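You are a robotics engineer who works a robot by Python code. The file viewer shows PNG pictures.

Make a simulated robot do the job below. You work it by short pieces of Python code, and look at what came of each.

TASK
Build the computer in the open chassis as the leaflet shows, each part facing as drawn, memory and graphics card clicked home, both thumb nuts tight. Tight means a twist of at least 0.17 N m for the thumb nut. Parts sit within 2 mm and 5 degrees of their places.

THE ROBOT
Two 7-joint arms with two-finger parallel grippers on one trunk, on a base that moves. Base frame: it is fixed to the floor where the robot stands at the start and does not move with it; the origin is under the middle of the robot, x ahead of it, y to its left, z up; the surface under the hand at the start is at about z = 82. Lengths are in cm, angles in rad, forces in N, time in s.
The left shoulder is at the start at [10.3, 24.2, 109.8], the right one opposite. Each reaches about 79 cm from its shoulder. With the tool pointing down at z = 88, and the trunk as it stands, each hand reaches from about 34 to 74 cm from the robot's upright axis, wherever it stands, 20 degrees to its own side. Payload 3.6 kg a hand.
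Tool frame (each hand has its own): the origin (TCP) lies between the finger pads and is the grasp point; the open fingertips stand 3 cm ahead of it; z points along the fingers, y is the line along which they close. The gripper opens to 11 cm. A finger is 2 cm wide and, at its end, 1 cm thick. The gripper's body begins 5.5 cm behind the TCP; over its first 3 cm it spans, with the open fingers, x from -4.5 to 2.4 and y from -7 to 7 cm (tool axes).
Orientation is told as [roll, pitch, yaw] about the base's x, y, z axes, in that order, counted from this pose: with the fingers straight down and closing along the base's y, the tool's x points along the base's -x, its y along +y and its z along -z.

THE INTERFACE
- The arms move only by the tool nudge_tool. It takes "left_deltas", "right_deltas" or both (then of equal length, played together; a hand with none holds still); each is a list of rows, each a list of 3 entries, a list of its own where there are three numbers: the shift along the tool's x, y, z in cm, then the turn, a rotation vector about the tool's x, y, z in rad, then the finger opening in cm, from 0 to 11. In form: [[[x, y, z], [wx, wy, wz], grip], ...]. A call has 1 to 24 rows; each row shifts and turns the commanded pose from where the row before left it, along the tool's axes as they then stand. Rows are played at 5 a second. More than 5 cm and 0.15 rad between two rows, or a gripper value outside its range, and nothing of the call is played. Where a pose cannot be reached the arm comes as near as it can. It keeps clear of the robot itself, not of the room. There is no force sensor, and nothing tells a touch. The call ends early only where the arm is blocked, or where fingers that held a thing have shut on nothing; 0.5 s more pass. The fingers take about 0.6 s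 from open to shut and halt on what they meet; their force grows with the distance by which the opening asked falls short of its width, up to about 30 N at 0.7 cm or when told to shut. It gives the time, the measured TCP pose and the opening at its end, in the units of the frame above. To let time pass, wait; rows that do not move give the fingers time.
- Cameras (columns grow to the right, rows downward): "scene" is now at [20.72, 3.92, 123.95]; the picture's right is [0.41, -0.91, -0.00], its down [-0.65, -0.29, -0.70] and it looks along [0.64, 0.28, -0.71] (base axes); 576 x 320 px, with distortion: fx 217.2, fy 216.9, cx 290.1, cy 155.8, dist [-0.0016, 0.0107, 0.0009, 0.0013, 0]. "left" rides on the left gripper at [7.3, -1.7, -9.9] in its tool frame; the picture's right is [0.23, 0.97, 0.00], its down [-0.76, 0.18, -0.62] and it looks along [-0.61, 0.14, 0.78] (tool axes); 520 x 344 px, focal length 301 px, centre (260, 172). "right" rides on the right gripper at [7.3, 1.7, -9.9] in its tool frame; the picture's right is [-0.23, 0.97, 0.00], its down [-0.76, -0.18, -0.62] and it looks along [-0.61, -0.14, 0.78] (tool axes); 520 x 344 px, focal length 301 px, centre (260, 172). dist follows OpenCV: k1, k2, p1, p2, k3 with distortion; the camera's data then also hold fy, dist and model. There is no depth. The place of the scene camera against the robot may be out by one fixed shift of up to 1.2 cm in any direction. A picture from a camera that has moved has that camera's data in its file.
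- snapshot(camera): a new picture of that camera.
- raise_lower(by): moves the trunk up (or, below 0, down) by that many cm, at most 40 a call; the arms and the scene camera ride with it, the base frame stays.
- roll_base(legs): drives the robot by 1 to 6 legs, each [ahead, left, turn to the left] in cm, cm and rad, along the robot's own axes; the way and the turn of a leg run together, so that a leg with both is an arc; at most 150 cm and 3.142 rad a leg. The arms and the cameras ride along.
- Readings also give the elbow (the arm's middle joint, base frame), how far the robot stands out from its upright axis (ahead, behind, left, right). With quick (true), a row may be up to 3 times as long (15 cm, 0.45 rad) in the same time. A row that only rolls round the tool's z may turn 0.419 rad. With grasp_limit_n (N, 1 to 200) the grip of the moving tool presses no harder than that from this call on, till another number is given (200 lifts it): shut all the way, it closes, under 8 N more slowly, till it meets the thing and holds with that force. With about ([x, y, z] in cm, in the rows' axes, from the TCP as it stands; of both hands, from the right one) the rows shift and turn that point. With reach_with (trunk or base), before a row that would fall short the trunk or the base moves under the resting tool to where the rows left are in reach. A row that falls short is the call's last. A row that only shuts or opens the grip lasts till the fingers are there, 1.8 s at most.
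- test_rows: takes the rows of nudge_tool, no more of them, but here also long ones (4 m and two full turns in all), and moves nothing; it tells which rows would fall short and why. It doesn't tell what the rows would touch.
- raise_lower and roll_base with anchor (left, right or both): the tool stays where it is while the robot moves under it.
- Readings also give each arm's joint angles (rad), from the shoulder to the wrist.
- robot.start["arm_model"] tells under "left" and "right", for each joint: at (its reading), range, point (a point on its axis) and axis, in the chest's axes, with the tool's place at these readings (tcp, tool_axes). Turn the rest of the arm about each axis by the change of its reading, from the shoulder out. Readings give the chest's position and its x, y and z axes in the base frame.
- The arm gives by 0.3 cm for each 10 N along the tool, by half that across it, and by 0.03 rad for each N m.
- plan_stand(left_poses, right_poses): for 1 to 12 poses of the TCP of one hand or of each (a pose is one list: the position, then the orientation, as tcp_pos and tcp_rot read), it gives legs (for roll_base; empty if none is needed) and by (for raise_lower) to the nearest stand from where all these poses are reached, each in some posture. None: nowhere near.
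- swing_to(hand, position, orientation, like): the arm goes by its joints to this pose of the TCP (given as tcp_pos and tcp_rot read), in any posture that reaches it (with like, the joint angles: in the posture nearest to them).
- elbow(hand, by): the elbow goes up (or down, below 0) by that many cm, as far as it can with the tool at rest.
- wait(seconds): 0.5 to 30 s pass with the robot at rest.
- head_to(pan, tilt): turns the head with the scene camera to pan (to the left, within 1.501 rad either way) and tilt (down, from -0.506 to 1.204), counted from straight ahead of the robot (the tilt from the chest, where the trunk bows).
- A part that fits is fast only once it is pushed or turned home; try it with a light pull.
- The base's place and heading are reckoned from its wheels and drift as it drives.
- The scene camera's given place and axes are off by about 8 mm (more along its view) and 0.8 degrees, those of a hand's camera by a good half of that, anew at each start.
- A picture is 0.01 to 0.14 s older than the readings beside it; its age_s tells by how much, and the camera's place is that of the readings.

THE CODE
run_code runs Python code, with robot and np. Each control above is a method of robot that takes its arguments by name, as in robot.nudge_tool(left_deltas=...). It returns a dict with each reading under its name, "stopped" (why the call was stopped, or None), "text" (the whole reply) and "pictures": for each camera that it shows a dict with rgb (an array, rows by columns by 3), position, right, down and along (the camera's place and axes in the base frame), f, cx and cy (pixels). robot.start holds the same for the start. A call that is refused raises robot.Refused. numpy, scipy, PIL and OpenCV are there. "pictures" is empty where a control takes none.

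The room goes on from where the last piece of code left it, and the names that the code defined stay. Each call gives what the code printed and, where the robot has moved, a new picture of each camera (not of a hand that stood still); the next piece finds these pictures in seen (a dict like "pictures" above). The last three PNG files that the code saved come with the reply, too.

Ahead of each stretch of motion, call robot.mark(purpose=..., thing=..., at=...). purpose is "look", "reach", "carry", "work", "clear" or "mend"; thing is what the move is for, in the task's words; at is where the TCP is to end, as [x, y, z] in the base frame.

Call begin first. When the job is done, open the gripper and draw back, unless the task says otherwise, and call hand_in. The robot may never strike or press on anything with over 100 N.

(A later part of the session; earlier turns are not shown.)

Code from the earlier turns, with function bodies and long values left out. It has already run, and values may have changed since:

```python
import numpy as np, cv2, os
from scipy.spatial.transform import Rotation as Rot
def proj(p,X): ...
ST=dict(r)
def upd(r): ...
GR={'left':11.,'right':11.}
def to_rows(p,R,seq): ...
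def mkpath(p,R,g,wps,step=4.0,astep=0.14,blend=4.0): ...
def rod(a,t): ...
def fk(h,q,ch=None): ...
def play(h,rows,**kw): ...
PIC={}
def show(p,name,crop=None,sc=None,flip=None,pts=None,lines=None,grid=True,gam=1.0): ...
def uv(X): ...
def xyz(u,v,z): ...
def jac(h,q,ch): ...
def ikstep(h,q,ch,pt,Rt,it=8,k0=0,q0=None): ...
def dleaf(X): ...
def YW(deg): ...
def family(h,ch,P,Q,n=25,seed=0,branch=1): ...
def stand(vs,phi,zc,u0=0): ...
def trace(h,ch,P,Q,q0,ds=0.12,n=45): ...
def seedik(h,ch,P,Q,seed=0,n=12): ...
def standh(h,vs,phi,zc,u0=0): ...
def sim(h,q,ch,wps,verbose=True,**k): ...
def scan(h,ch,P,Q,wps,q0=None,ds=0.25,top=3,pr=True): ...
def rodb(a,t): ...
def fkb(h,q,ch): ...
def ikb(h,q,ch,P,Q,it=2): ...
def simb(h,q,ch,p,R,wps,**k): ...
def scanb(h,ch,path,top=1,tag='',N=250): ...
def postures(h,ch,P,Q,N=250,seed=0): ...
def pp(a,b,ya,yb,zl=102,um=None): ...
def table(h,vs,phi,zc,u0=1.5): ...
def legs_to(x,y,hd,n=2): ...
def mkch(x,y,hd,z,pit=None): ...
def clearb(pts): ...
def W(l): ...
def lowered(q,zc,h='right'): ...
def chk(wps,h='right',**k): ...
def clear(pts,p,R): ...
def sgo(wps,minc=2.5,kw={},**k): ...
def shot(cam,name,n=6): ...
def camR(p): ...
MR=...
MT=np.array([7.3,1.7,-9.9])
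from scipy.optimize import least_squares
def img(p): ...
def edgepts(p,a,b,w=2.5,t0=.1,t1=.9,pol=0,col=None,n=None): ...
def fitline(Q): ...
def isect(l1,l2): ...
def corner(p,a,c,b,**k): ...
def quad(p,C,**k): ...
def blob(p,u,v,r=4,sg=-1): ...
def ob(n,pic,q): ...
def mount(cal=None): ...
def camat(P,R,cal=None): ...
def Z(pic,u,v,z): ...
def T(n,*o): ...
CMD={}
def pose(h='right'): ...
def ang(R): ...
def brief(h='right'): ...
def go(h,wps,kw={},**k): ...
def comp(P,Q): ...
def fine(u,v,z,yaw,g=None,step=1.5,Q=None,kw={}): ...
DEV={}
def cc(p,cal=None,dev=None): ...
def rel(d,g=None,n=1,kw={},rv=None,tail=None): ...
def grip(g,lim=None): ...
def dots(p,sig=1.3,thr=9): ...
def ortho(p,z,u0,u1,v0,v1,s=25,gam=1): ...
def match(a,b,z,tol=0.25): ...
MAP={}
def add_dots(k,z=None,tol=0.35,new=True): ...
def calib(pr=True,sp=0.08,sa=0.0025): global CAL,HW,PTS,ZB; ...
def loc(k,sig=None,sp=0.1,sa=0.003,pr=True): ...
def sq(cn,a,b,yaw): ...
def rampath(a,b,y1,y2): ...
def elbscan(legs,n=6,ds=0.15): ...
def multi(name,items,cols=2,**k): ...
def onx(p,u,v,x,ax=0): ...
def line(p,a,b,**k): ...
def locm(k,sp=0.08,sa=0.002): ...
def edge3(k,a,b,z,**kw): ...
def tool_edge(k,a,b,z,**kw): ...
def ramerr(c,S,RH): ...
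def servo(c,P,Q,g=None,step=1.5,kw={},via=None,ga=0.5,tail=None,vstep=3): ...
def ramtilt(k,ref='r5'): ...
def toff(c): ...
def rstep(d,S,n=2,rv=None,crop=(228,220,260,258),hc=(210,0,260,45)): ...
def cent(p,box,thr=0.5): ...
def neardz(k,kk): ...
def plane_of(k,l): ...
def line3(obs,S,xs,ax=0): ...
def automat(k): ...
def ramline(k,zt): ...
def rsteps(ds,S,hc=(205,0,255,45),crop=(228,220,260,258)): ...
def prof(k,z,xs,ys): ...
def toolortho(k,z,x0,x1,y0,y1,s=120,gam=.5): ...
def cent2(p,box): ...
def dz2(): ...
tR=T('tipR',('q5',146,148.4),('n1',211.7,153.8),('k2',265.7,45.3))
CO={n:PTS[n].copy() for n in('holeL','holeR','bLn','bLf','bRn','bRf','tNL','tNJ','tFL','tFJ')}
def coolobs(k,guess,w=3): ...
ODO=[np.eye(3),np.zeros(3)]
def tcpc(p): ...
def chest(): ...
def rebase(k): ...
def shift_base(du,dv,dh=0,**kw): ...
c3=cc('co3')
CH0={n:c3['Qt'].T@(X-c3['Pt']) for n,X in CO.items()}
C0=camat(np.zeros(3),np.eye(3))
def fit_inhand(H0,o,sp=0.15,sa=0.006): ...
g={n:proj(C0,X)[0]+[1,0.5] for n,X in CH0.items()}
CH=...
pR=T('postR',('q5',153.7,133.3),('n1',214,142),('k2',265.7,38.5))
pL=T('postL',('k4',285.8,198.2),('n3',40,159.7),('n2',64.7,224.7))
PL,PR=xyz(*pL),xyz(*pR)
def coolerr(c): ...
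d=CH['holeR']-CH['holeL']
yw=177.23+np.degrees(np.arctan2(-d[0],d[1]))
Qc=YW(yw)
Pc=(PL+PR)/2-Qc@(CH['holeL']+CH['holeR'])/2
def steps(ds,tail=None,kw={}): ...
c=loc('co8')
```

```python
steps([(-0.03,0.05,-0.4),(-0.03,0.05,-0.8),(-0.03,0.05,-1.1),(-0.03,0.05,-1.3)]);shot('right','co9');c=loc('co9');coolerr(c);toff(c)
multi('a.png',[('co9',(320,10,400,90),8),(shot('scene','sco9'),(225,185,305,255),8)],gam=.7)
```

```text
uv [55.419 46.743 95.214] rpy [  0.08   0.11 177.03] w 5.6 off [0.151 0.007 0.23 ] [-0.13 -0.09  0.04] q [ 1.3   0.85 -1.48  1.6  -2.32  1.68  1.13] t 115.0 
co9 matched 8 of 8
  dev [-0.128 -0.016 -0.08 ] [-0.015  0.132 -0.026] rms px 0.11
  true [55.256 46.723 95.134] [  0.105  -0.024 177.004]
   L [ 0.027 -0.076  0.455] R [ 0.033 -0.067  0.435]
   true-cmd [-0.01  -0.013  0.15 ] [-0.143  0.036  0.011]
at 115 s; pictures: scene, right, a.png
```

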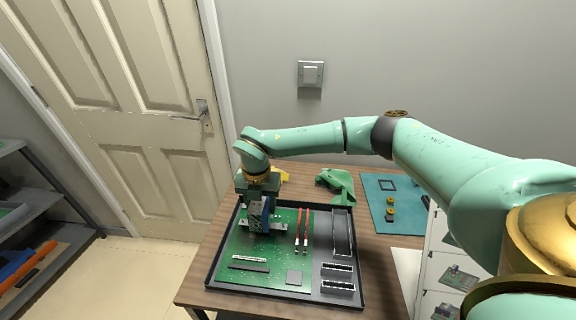

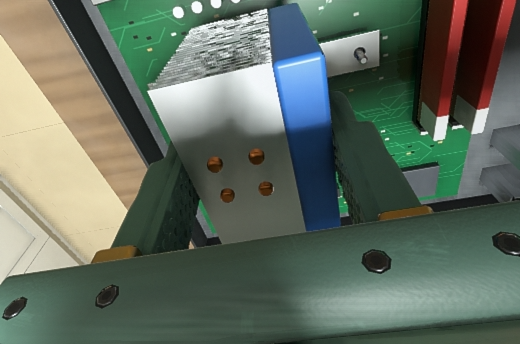

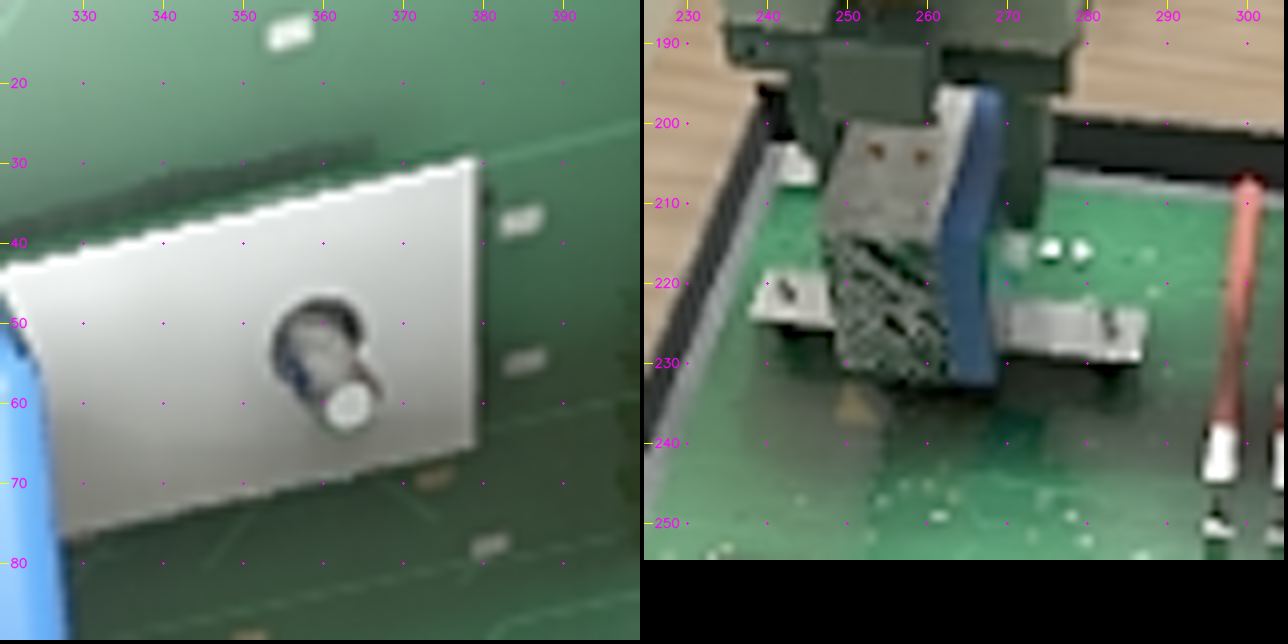

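```python
steps([(0,0.07,-0.1),(0,0.07,-0.25)]);shot('right','co10');c=loc('co10');coolerr(c);toff(c)
if (c['Pt']-CMD['right'][0])[2]>0.28:
    robot.mark(purpose="clear",thing="cooler",at=xyz(55.2,46.8,101).tolist())
    grip(7.6);shot('right','co11');c=loc('co11')
    p,R=CMD['right'];sgo([(p+[0,0,5.5],None,None,2.5),(xyz(57.5,39,102),YW(185),7)],blend=1.5);shot('right','co12');c=loc('co12')
    show(c,'a.png',(0,0,520,260),3)
```

```text
uv [55.32  46.673 95.179] rpy [  0.18  -0.27 177.05] w 5.6 off [ 0.053 -0.133  0.445] [-0.2   0.29  0.06] q [ 1.3   0.85 -1.48  1.59 -2.32  1.68  1.13] t 115.7 
co10 matched 9 of 9
  dev [-0.032  0.066 -0.041] [0.055 0.011 0.006] rms px 0.17
  true [55.285 46.753 95.138] [  0.126  -0.28  177.057]
   L [ 0.007 -0.047  0.457] R [ 0.024 -0.039  0.442]
   true-cmd [ 0.02  -0.052  0.404] [-0.164  0.291  0.065]
uv [55.296 46.798 94.849] rpy [  0.11  -0.25 177.18] w 7.61 off [ 0.029 -0.008  0.116] [-0.13  0.27  0.19] q [ 1.29  0.84 -1.48  1.58 -2.32  1.67  1.13] t 116.4 
co11 matched 10 of 11
  dev [-0.087  0.031 -0.146] [-0.029  0.006 -0.144] rms px 0.22
  true [55.207 46.821 94.703] [  0.135  -0.259 177.034]
rows 5 clear 10.8 lim 0.55 err 0.00 dq 0.10 q [ 1.424  1.127 -1.488  1.815 -2.248  1.782  0.883] elb [ 53.255  10.53  124.042]
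uv [ 57.39   38.85  101.772] rpy [  -0.07   -0.15 -175.03] w 6.98 off [-0.11  -0.15  -0.228] [ 0.06  0.16 -0.03] q [ 1.41  1.13 -1.48  1.82 -2.25  1.78  0.88] t 117.9 
co12 matched 27 of 29
  dev [-0.124 -0.005  0.027] [ 0.04   0.059 -0.121] rms px 0.14
  true [ 57.251  38.855 101.799] [  -0.116   -0.208 -175.148]
at 118 s; pictures: scene, right, a.png
```

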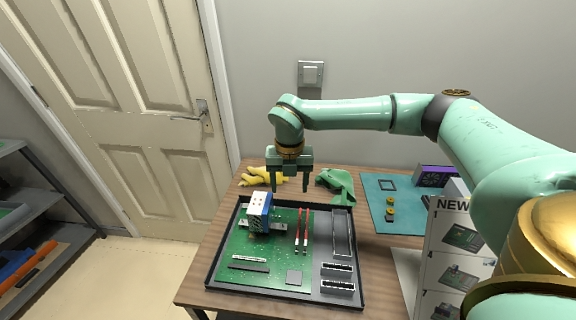

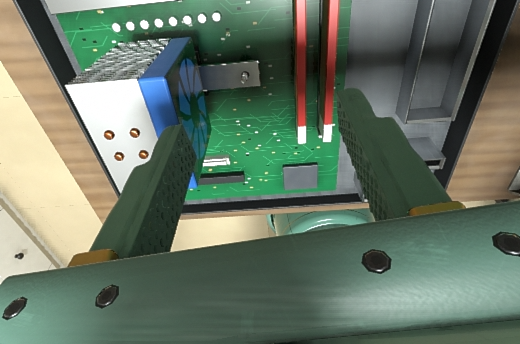

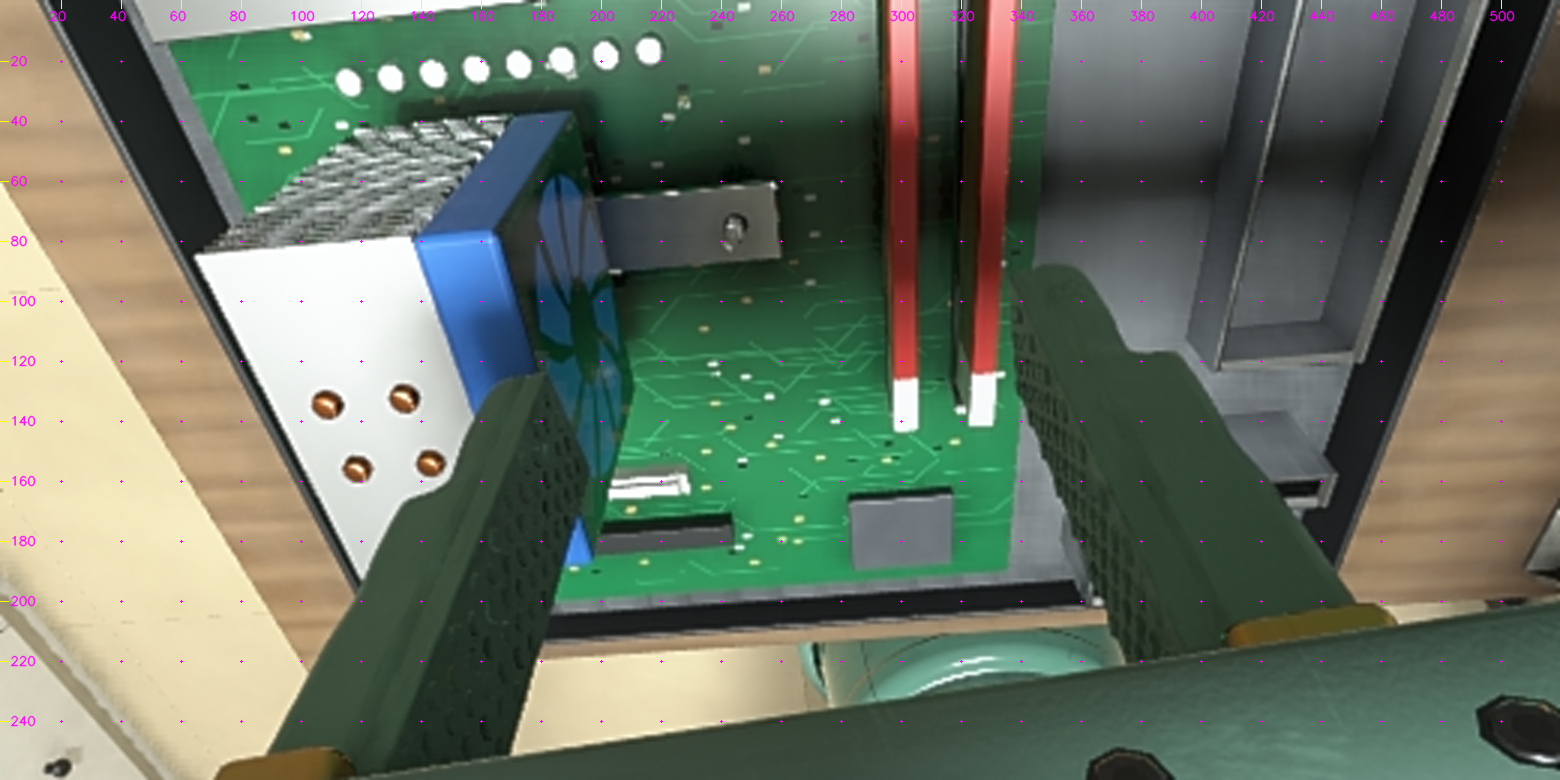

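```python
import inspect, time
import dis
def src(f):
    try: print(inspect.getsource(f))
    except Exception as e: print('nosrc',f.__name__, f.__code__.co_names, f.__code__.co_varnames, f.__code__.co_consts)
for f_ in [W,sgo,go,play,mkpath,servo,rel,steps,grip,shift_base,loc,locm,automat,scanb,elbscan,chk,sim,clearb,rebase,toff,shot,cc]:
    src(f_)
show(PIC['co12'],'a.png',sc=2)
shot('scene','s10'); show(PIC['s10'],'b.png',sc=2)
```

```text
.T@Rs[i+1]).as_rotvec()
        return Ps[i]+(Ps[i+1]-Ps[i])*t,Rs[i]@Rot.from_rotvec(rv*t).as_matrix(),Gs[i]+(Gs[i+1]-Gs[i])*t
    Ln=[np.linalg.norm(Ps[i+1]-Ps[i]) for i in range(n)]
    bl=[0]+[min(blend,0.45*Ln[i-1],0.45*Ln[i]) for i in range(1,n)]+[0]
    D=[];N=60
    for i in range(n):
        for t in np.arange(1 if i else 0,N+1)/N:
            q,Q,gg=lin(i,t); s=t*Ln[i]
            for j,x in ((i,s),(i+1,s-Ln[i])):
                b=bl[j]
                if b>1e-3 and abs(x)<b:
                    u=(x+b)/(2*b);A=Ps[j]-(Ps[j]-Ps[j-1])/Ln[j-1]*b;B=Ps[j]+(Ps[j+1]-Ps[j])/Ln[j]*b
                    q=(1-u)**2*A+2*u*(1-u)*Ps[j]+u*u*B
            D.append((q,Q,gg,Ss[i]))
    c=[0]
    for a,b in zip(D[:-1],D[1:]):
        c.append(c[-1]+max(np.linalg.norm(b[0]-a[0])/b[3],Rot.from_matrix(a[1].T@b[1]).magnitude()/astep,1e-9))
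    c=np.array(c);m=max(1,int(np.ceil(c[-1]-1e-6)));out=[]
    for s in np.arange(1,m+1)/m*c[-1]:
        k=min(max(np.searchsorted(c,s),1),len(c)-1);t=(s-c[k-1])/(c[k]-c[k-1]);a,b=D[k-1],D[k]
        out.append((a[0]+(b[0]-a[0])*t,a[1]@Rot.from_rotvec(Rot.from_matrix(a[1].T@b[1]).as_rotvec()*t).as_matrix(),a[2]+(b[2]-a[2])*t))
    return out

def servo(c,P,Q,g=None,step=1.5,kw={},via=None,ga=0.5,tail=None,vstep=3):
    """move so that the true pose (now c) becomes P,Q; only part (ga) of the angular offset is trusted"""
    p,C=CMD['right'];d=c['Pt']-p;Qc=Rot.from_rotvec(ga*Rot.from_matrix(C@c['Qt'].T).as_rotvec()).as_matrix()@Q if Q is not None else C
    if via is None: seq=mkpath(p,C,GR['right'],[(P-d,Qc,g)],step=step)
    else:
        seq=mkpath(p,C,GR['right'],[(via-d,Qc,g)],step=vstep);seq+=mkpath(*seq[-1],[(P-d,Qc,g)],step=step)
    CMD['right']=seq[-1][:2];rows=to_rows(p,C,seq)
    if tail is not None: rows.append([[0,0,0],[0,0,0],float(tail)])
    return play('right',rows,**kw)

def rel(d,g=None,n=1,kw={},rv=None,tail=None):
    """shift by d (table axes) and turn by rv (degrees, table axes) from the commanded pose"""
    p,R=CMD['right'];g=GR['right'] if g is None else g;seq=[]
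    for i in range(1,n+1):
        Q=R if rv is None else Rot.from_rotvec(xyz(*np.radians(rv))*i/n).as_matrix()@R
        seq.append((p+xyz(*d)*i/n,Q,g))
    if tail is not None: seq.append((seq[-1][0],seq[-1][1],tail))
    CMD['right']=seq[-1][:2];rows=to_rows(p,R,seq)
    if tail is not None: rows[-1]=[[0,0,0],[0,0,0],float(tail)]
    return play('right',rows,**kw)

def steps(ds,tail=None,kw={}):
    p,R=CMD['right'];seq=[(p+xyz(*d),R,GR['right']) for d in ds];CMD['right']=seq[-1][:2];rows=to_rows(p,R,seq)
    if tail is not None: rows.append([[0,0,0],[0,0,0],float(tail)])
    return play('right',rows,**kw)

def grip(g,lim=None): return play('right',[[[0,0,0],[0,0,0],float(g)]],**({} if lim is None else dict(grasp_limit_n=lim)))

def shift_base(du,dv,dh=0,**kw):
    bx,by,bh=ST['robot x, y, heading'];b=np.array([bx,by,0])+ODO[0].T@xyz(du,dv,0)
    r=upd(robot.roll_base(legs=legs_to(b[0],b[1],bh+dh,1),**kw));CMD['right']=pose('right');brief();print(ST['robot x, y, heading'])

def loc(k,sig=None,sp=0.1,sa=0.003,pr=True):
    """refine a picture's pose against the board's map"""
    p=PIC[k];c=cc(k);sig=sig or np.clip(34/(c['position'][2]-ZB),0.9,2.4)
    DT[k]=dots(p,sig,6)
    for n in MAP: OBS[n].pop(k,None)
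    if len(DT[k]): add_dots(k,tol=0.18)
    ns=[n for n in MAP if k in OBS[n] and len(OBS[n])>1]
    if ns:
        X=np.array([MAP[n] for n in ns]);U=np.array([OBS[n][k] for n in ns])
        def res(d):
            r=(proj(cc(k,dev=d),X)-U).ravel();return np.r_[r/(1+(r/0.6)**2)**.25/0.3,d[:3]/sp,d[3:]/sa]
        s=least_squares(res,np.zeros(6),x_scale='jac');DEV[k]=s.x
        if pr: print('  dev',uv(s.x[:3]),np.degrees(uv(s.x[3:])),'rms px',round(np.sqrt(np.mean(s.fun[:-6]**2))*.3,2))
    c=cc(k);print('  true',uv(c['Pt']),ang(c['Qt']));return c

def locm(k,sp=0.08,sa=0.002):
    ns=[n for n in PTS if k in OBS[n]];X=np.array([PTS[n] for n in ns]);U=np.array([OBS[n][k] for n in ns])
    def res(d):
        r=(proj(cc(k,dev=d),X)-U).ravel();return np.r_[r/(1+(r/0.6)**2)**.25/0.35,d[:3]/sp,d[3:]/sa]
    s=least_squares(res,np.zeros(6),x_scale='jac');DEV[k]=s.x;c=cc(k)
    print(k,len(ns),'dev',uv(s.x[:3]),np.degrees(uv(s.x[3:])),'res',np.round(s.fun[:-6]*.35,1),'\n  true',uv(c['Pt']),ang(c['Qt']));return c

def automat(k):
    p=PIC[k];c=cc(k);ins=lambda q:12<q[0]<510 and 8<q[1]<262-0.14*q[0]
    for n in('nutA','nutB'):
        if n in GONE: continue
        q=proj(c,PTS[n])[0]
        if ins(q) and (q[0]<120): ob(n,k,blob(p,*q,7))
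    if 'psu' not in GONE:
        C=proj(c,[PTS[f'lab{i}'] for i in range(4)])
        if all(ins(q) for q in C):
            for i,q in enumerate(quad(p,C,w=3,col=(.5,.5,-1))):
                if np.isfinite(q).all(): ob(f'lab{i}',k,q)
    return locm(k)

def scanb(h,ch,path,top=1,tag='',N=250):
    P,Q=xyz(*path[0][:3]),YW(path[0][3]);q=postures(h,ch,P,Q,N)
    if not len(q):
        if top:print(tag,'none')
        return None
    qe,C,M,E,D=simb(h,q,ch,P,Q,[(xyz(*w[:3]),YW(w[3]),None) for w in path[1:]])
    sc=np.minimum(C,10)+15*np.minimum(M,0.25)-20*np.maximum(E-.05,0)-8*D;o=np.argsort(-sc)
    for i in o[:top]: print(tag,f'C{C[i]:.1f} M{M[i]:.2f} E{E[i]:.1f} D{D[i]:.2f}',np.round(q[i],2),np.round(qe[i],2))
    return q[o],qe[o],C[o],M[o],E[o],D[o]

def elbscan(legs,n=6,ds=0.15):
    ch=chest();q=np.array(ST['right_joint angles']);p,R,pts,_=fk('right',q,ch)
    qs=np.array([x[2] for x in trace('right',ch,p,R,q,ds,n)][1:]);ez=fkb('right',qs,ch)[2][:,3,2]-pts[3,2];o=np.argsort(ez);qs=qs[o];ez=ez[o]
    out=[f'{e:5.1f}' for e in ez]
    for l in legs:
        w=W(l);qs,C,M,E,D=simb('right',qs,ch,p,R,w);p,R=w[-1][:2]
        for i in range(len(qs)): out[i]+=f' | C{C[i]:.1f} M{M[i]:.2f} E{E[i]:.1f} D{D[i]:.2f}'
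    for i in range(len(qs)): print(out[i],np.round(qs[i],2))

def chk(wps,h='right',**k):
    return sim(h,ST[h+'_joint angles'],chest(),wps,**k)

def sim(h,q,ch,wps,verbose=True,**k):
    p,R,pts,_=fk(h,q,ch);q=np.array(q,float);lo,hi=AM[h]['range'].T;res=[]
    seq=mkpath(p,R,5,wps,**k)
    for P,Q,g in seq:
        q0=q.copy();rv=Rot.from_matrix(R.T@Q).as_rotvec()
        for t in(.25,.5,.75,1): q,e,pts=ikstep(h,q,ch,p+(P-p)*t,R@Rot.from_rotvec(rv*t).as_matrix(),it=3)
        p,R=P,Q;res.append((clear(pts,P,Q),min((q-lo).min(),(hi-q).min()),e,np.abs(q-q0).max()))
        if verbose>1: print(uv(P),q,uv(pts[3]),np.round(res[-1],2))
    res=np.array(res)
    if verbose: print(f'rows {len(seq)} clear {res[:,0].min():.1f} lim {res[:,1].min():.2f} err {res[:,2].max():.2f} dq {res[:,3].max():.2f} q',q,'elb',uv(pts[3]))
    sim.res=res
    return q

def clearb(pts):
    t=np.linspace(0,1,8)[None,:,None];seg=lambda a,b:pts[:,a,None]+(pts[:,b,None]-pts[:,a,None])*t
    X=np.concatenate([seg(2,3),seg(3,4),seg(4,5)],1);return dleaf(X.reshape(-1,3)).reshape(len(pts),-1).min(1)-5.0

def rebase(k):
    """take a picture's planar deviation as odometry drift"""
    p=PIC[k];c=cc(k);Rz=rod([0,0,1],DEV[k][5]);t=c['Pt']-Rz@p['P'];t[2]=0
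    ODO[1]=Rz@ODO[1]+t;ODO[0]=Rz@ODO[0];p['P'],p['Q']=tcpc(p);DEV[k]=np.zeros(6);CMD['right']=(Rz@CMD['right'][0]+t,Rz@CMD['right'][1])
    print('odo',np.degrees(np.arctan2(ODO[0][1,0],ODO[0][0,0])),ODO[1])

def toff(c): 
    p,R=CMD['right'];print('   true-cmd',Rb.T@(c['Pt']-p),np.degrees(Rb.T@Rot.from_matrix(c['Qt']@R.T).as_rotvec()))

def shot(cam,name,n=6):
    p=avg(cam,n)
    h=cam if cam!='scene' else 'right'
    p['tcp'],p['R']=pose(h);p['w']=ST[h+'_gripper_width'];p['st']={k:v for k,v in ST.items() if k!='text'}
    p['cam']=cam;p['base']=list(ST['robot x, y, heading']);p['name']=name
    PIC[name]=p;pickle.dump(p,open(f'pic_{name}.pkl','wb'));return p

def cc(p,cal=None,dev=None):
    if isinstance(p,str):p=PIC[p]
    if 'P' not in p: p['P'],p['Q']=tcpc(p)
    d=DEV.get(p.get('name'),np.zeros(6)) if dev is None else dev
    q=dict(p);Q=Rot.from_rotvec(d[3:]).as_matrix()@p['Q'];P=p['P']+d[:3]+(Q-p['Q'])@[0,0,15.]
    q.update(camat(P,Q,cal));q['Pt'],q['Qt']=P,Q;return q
at 118 s; pictures: a.png, b.png
```

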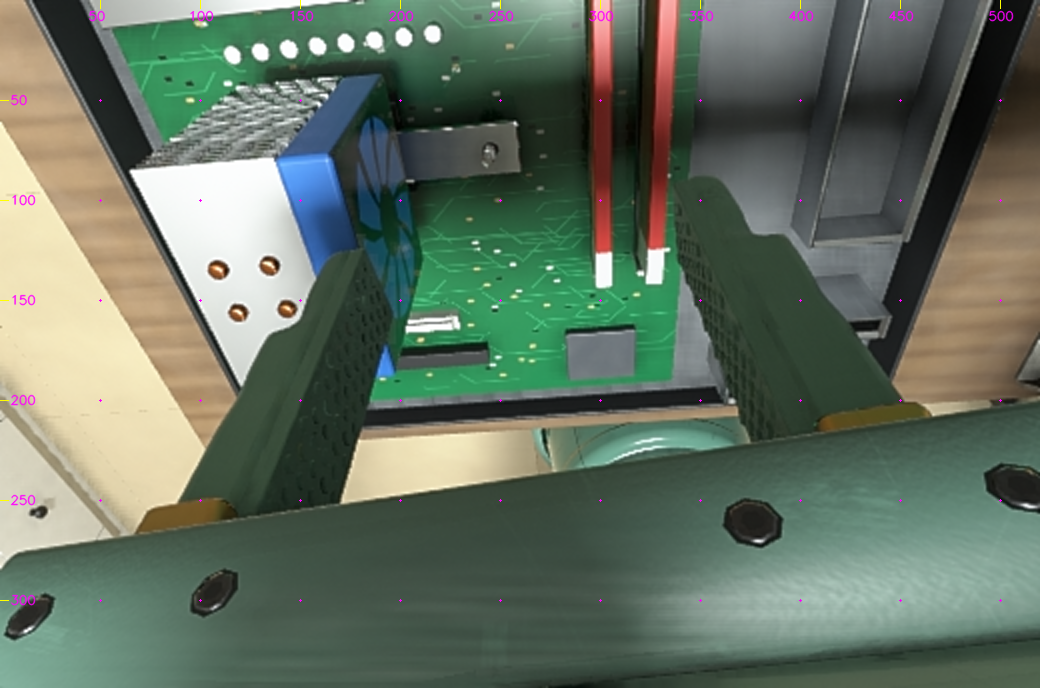

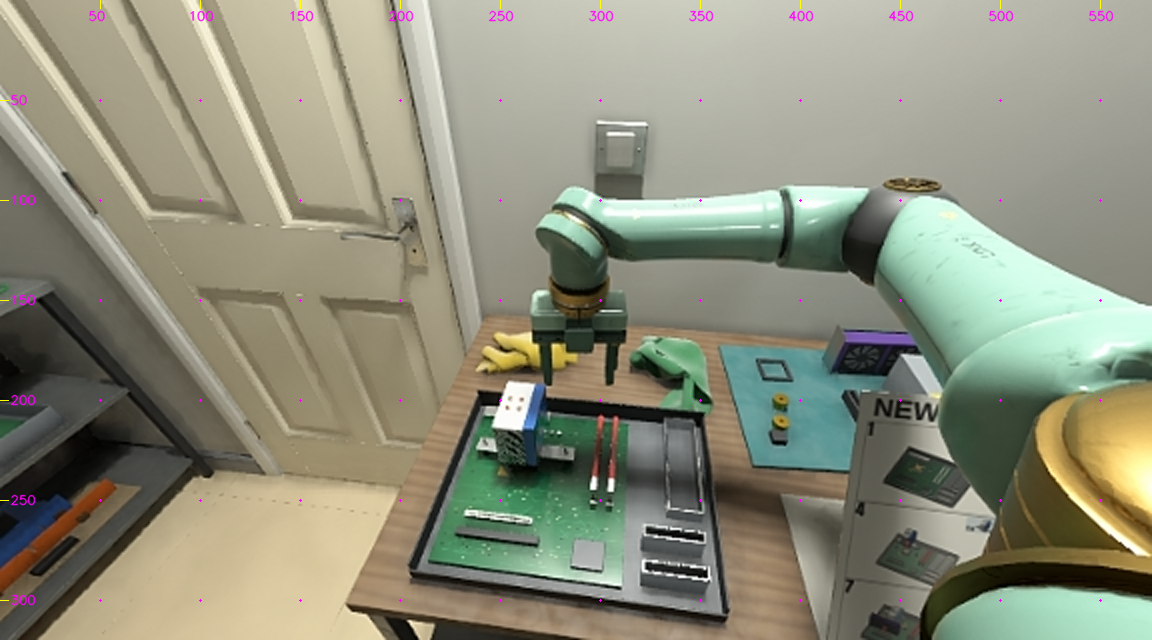

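```python
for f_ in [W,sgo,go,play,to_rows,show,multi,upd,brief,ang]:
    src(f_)
show(PIC['leaf1'],'a.png',sc=2.5)
items=[]
for k in PIC:
    if PIC[k].get('cam')=='right':
        c=cc(k);q=proj(c,(PTS['nutA']+PTS['nutB'])/2-[0,0,1])[0]
        d=np.linalg.norm(c['position']-PTS['nutA'])
        if 10<q[0]<510 and 5<q[1]<260 and (PTS['nutA']-c['position'])@c['along']>0:
            print(k,np.round(q),round(d,1)); 
            r=int(300*5.5/d)
            items.append((k,(max(0,int(q[0]-r)),max(0,int(q[1]-r)),min(520,int(q[0]+r)),int(q[1]+r)),d))
```

```text
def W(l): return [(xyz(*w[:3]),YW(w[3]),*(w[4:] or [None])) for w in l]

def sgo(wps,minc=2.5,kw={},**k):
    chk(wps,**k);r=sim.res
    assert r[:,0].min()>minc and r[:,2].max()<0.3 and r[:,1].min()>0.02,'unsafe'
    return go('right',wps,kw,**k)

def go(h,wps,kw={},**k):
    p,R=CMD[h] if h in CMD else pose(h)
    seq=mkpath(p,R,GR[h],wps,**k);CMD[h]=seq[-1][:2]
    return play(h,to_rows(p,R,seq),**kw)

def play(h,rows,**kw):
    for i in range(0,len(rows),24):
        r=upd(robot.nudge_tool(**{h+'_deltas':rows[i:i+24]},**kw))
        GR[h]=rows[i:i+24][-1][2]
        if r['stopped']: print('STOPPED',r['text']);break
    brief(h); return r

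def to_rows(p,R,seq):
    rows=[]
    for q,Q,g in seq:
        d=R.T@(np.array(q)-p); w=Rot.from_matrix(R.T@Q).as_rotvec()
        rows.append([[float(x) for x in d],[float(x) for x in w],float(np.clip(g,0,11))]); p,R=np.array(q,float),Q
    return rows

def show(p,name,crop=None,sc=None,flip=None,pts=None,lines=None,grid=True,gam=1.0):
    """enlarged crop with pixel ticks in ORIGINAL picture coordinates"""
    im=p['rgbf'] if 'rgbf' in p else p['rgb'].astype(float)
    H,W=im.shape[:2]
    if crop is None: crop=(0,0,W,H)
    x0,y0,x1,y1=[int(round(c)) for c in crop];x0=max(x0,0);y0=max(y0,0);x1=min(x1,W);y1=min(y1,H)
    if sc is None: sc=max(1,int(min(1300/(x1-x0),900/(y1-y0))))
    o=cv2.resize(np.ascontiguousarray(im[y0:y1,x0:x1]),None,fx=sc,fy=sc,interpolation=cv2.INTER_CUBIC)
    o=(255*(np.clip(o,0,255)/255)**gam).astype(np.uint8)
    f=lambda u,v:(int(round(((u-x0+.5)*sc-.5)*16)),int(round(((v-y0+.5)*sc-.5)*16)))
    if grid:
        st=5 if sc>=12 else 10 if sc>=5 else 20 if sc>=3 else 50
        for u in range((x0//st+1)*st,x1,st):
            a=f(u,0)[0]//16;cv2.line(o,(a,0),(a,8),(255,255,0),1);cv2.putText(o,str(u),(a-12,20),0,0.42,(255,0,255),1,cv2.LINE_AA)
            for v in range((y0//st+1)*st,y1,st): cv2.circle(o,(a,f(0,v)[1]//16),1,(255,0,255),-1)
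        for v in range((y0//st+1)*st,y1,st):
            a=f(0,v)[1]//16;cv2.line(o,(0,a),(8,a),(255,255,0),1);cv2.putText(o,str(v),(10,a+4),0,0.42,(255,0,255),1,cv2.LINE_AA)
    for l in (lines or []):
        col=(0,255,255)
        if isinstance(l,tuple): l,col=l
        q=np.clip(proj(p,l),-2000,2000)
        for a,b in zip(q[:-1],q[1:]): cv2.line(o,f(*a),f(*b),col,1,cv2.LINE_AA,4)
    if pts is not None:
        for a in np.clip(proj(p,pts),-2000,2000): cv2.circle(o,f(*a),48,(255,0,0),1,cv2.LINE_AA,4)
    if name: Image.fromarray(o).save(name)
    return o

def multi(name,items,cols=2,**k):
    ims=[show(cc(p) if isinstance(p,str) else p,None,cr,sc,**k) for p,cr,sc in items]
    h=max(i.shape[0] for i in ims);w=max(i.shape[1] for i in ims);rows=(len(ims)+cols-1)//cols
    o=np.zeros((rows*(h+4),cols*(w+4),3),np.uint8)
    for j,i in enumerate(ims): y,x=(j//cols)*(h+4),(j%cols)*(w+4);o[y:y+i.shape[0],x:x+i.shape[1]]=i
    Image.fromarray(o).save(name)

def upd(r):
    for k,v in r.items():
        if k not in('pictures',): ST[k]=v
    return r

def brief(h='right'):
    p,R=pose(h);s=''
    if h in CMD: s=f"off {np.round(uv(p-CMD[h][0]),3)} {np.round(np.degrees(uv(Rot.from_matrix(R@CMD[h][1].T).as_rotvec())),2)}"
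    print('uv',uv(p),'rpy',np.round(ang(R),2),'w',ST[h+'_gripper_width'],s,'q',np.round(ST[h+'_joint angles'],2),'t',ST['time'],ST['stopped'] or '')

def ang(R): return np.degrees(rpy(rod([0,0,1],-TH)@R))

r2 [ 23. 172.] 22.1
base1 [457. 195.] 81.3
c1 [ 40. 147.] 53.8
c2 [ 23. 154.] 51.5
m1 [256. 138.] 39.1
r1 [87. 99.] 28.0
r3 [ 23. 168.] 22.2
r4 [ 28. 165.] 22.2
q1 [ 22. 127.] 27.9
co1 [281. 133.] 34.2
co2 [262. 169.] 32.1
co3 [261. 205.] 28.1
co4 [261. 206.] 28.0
at 118 s; pictures: a.png
```

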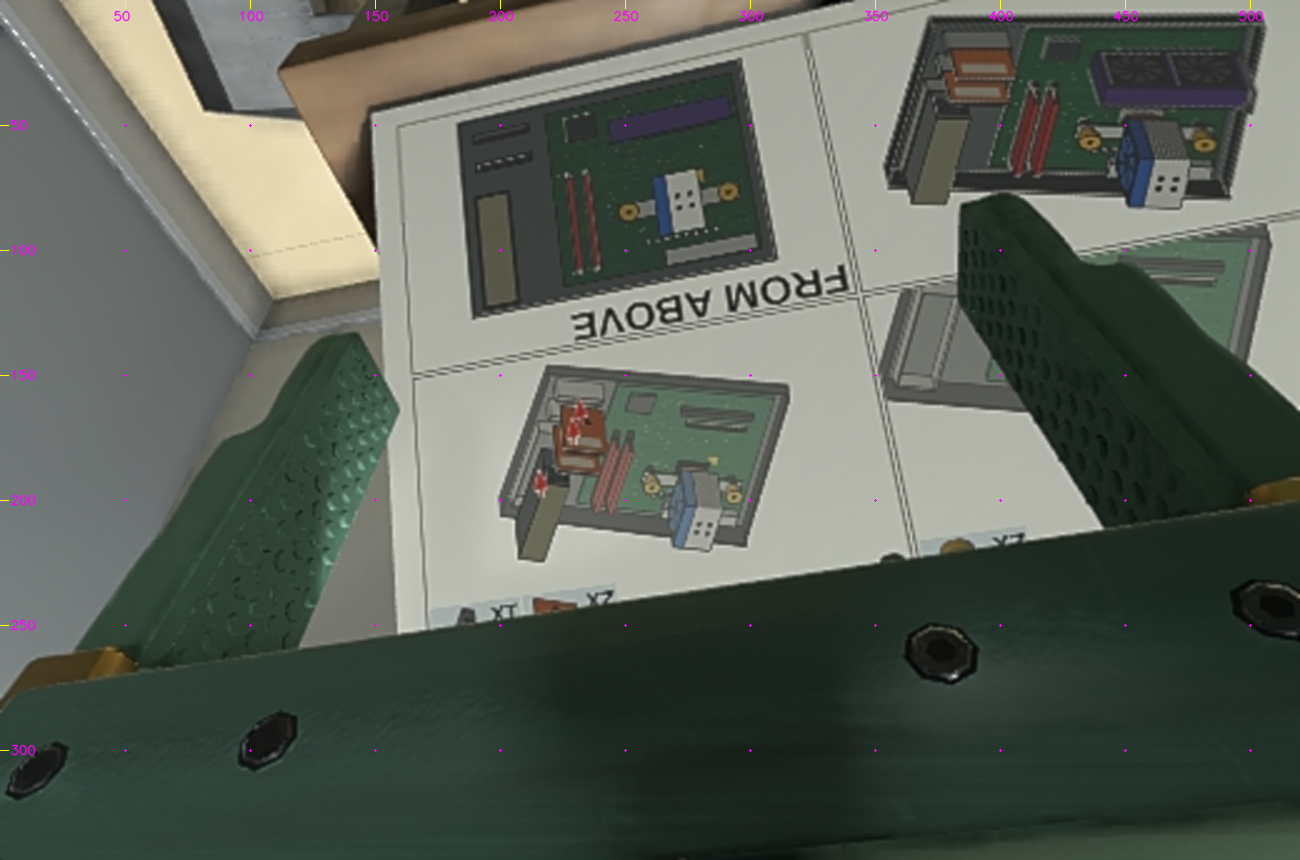

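```python
multi('a.png',[('r2',(0,110,90,240),5),('r1',(40,40,140,160),5),('co2',(220,115,310,225),5),('co3',(215,150,305,260),5)],cols=4)
for k in PIC:
    if k in('l0','l2','l5','s2','s3','s4','s5'): print(k,PIC[k]['cam'])
multi('b.png',[(PIC['l0'],None,1.3),(PIC['l2'],None,1.3),(PIC['s2'],None,1.2),(PIC['s3'],None,1.2)],cols=2)
show(PIC['s10'],'c.png',(370,185,410,230),16)
```

```text
l0 left
s2 scene
l2 left
s3 scene
s4 scene
s5 scene
l5 left
at 118 s; pictures: b.png, c.png
```

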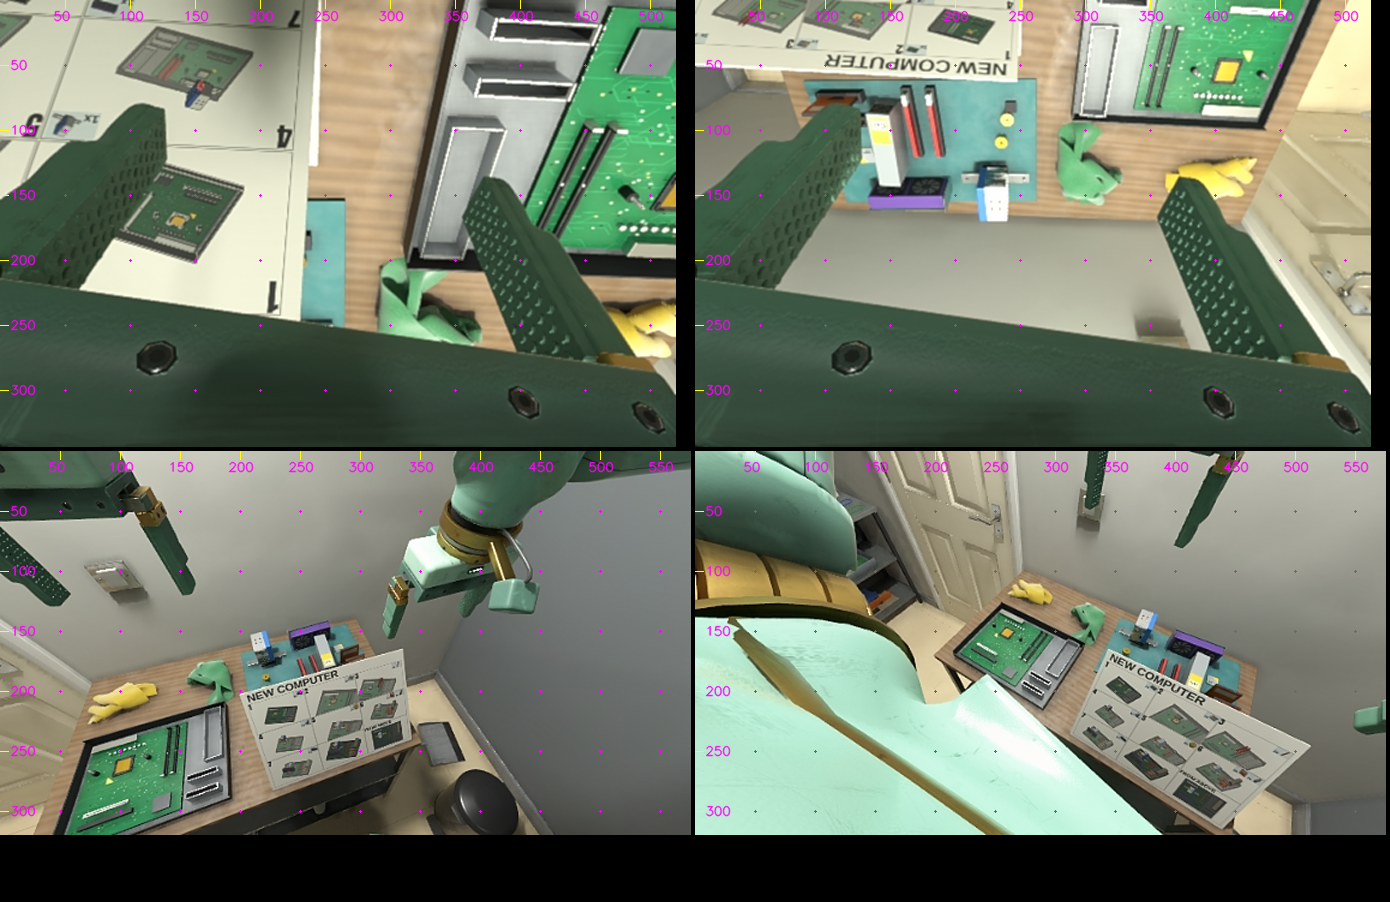

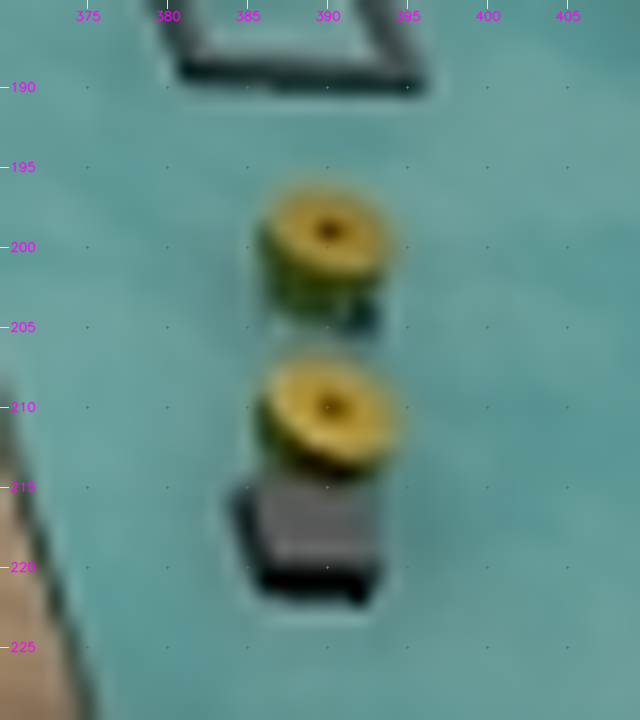

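```python
multi('n1.png',[('r2',(0,130,80,235),8),('r1',(50,70,130,175),8)],cols=2,gam=0.7)
multi('n2.png',[('co2',(225,130,305,235),8),('co3',(220,165,300,270),8)],cols=2,gam=0.7)
```

```text
at 118 s; pictures: n1.png, n2.png
```

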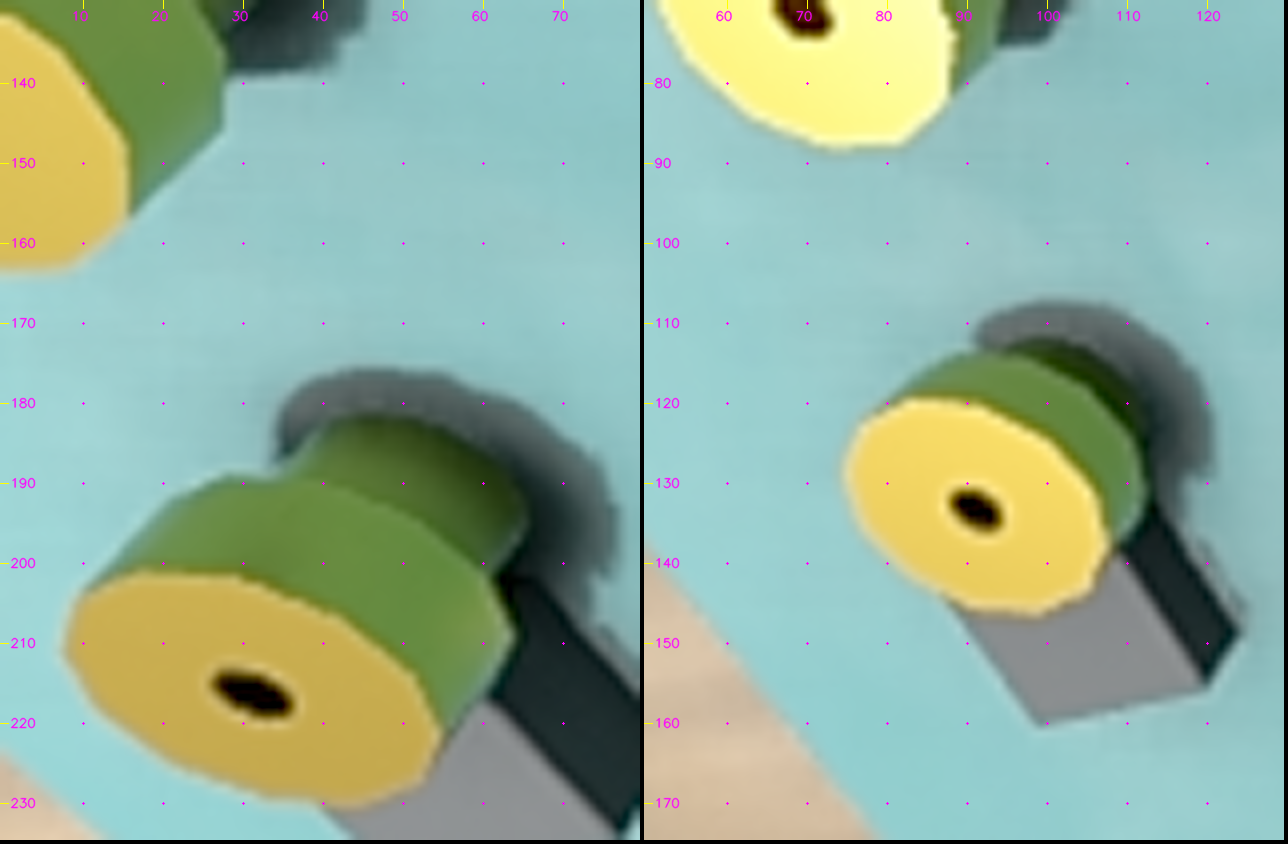

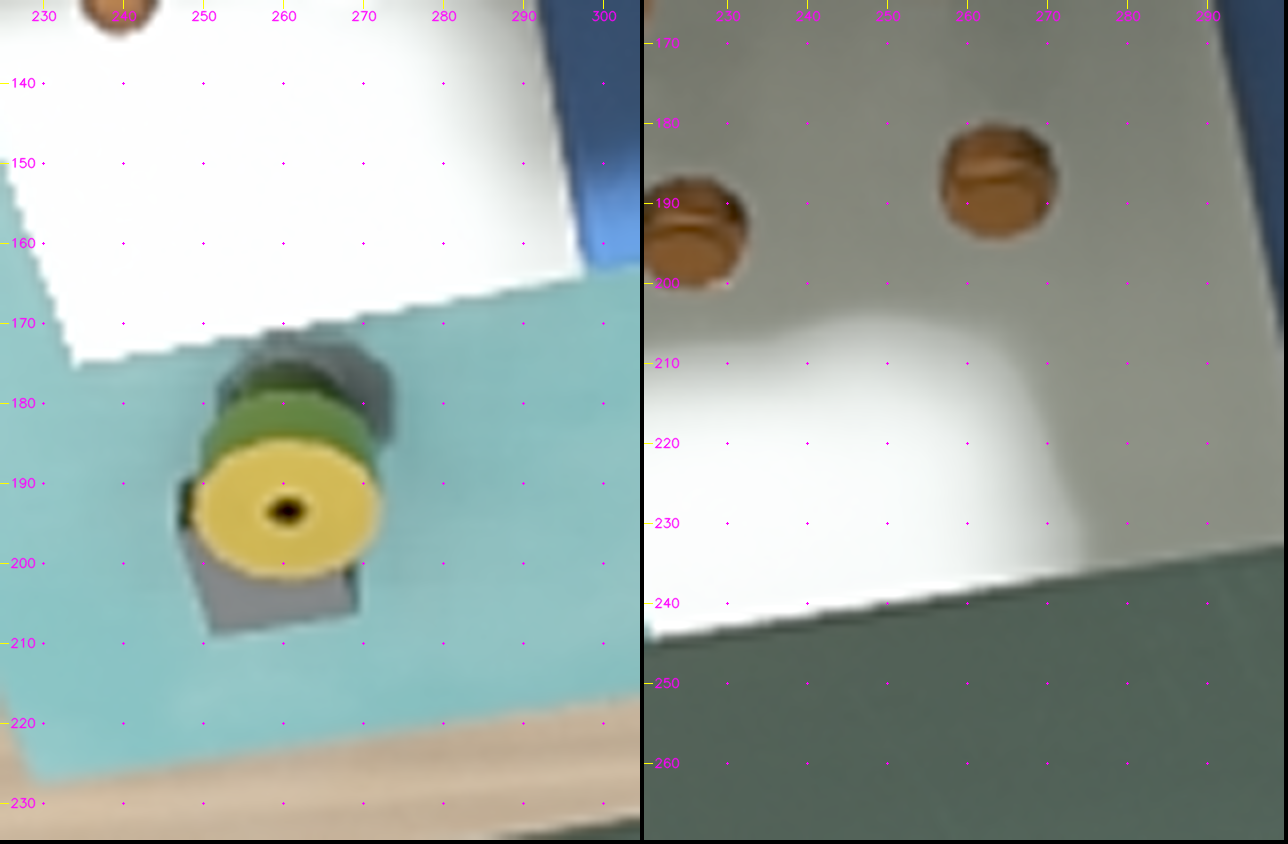

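```python
def circ(C,r,z=None,n=40,R=np.eye(3)):
    a=np.linspace(0,2*np.pi,n+1);X=np.array(C)+(np.c_[r*np.cos(a),r*np.sin(a),0*a])@R.T
    if z is not None: X[:,2]=z
    return X
A=PTS['nutA']
ls=[circ(A,1.2),circ(A,1.2,83.7),circ(A,0.8,82.52),circ(A,0.22)]
multi('n1.png',[('r2',(0,165,90,255),7),('r1',(60,95,135,170),8)],cols=2,gam=0.7,lines=ls)
T('blk1',('r1',99,160),('co2',251,209));T('blk2',('r1',120,155.5),('co2',269,206))
print(Z('r1',109,138,83.5),Z('r1',124,149,82.52),Z('r1',113,132,82.52))
```

```text
blk1 [60.911  8.215 83.725] [[-0.1, 0.2], [0.0, -0.1]]
blk2 [60.952  6.08  83.731] [[0.0, -0.0], [-0.0, 0.0]]
[62.724  6.232 83.5  ] [60.86   6.211 82.52 ] [62.746  6.253 82.52 ]
at 118 s; pictures: n1.png
```

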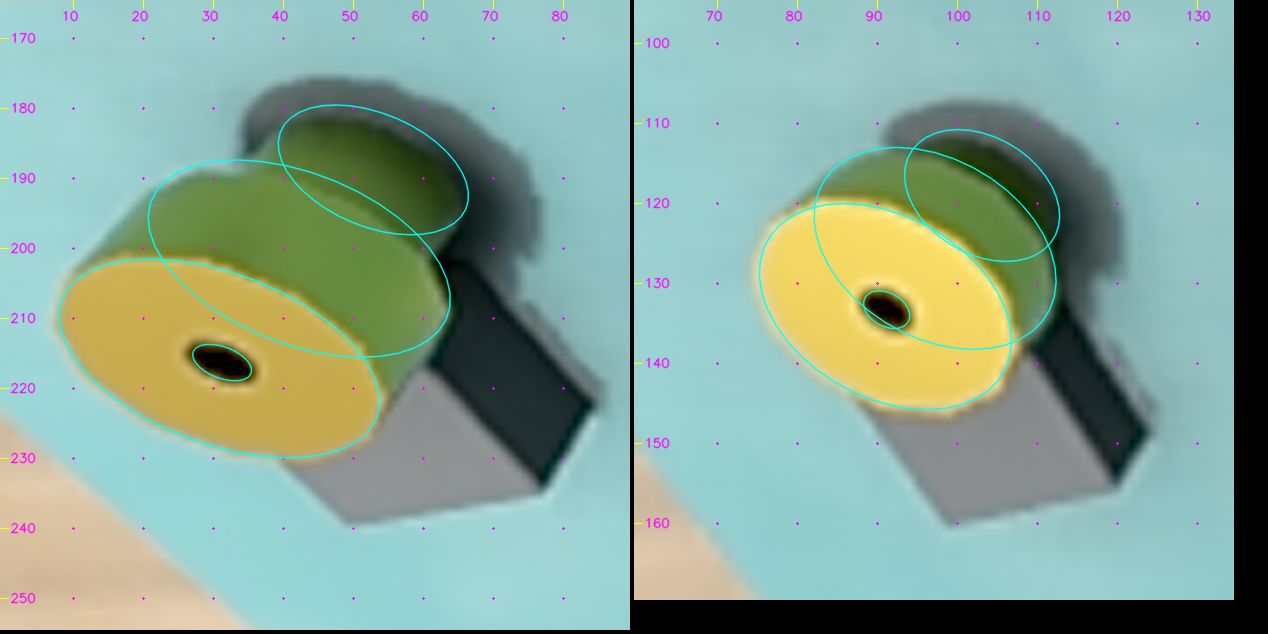

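```python
C0=camat(np.zeros(3),np.eye(3));C0={**PIC['co12'],**C0}
for q in [(20,275),(150,256),(300,233),(450,211),(510,202)]:
    print(q,onx(C0,*q,2.4),onx(C0,*q,2.0))
for q in [(72,257),(113,250),(118,256),(410,210),(460,203),(465,208)]:
    print('slider',q,onx(C0,*q,1.0))
c=cc('co12')
for q in [(109,134.5),(134.5,132.5),(119,156),(143,154)]:
    print('cap',Z('co12',*q,95.7))
for q in [(66,85),(138,78),(164,77)]:
    print('top',Z('co12',*q,95.4))
s=PIC['s10'];P,Q=pose('right')
def box(x0,x1,y0,y1,z): return P+np.array([[x0,y0,z],[x1,y0,z],[x1,y1,z],[x0,y1,z],[x0,y0,z]])@Q.T
show(s,'g1.png',(250,130,330,240),8,gam=0.6)
show(s,'g2.png',(250,130,330,240),8,gam=0.6,lines=[box(-1,1,3.5,4.5,3),box(-1,1,-4.5,-3.5,3),box(-2.4,2.4,-5.2,5.2,-5.5)])
show(PIC['s2'],'g3.png',(300,10,470,170),6,gam=0.7)
```

```text
(20, 275) [ 2.4   -4.879 -5.617] [ 2.    -5.447 -5.287]
(150, 256) [ 2.4   -1.788 -5.622] [ 2.    -2.084 -5.292]
(300, 233) [ 2.4    1.303 -5.601] [ 2.     1.279 -5.27 ]
(450, 211) [ 2.4    3.986 -5.606] [ 2.     4.198 -5.275]
(510, 202) [ 2.4    4.964 -5.603] [ 2.     5.262 -5.272]
slider (72, 257) [ 1.    -5.389 -4.087]
slider (113, 250) [ 1.    -4.089 -4.061]
slider (118, 256) [ 1.    -3.833 -4.305]
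slider (410, 210) [ 1.     3.917 -4.237]
slider (460, 203) [ 1.     5.04  -4.254]
slider (465, 208) [ 1.     5.066 -4.424]
cap [56.18  48.187 95.7  ]
cap [56.096 46.618 95.7  ]
cap [54.593 48.278 95.7  ]
cap [54.527 46.716 95.7  ]
top [59.329 49.288 95.4  ]
top [59.146 45.244 95.4  ]
top [59.    43.843 95.4  ]
at 118 s; pictures: g1.png, g2.png, g3.png
```

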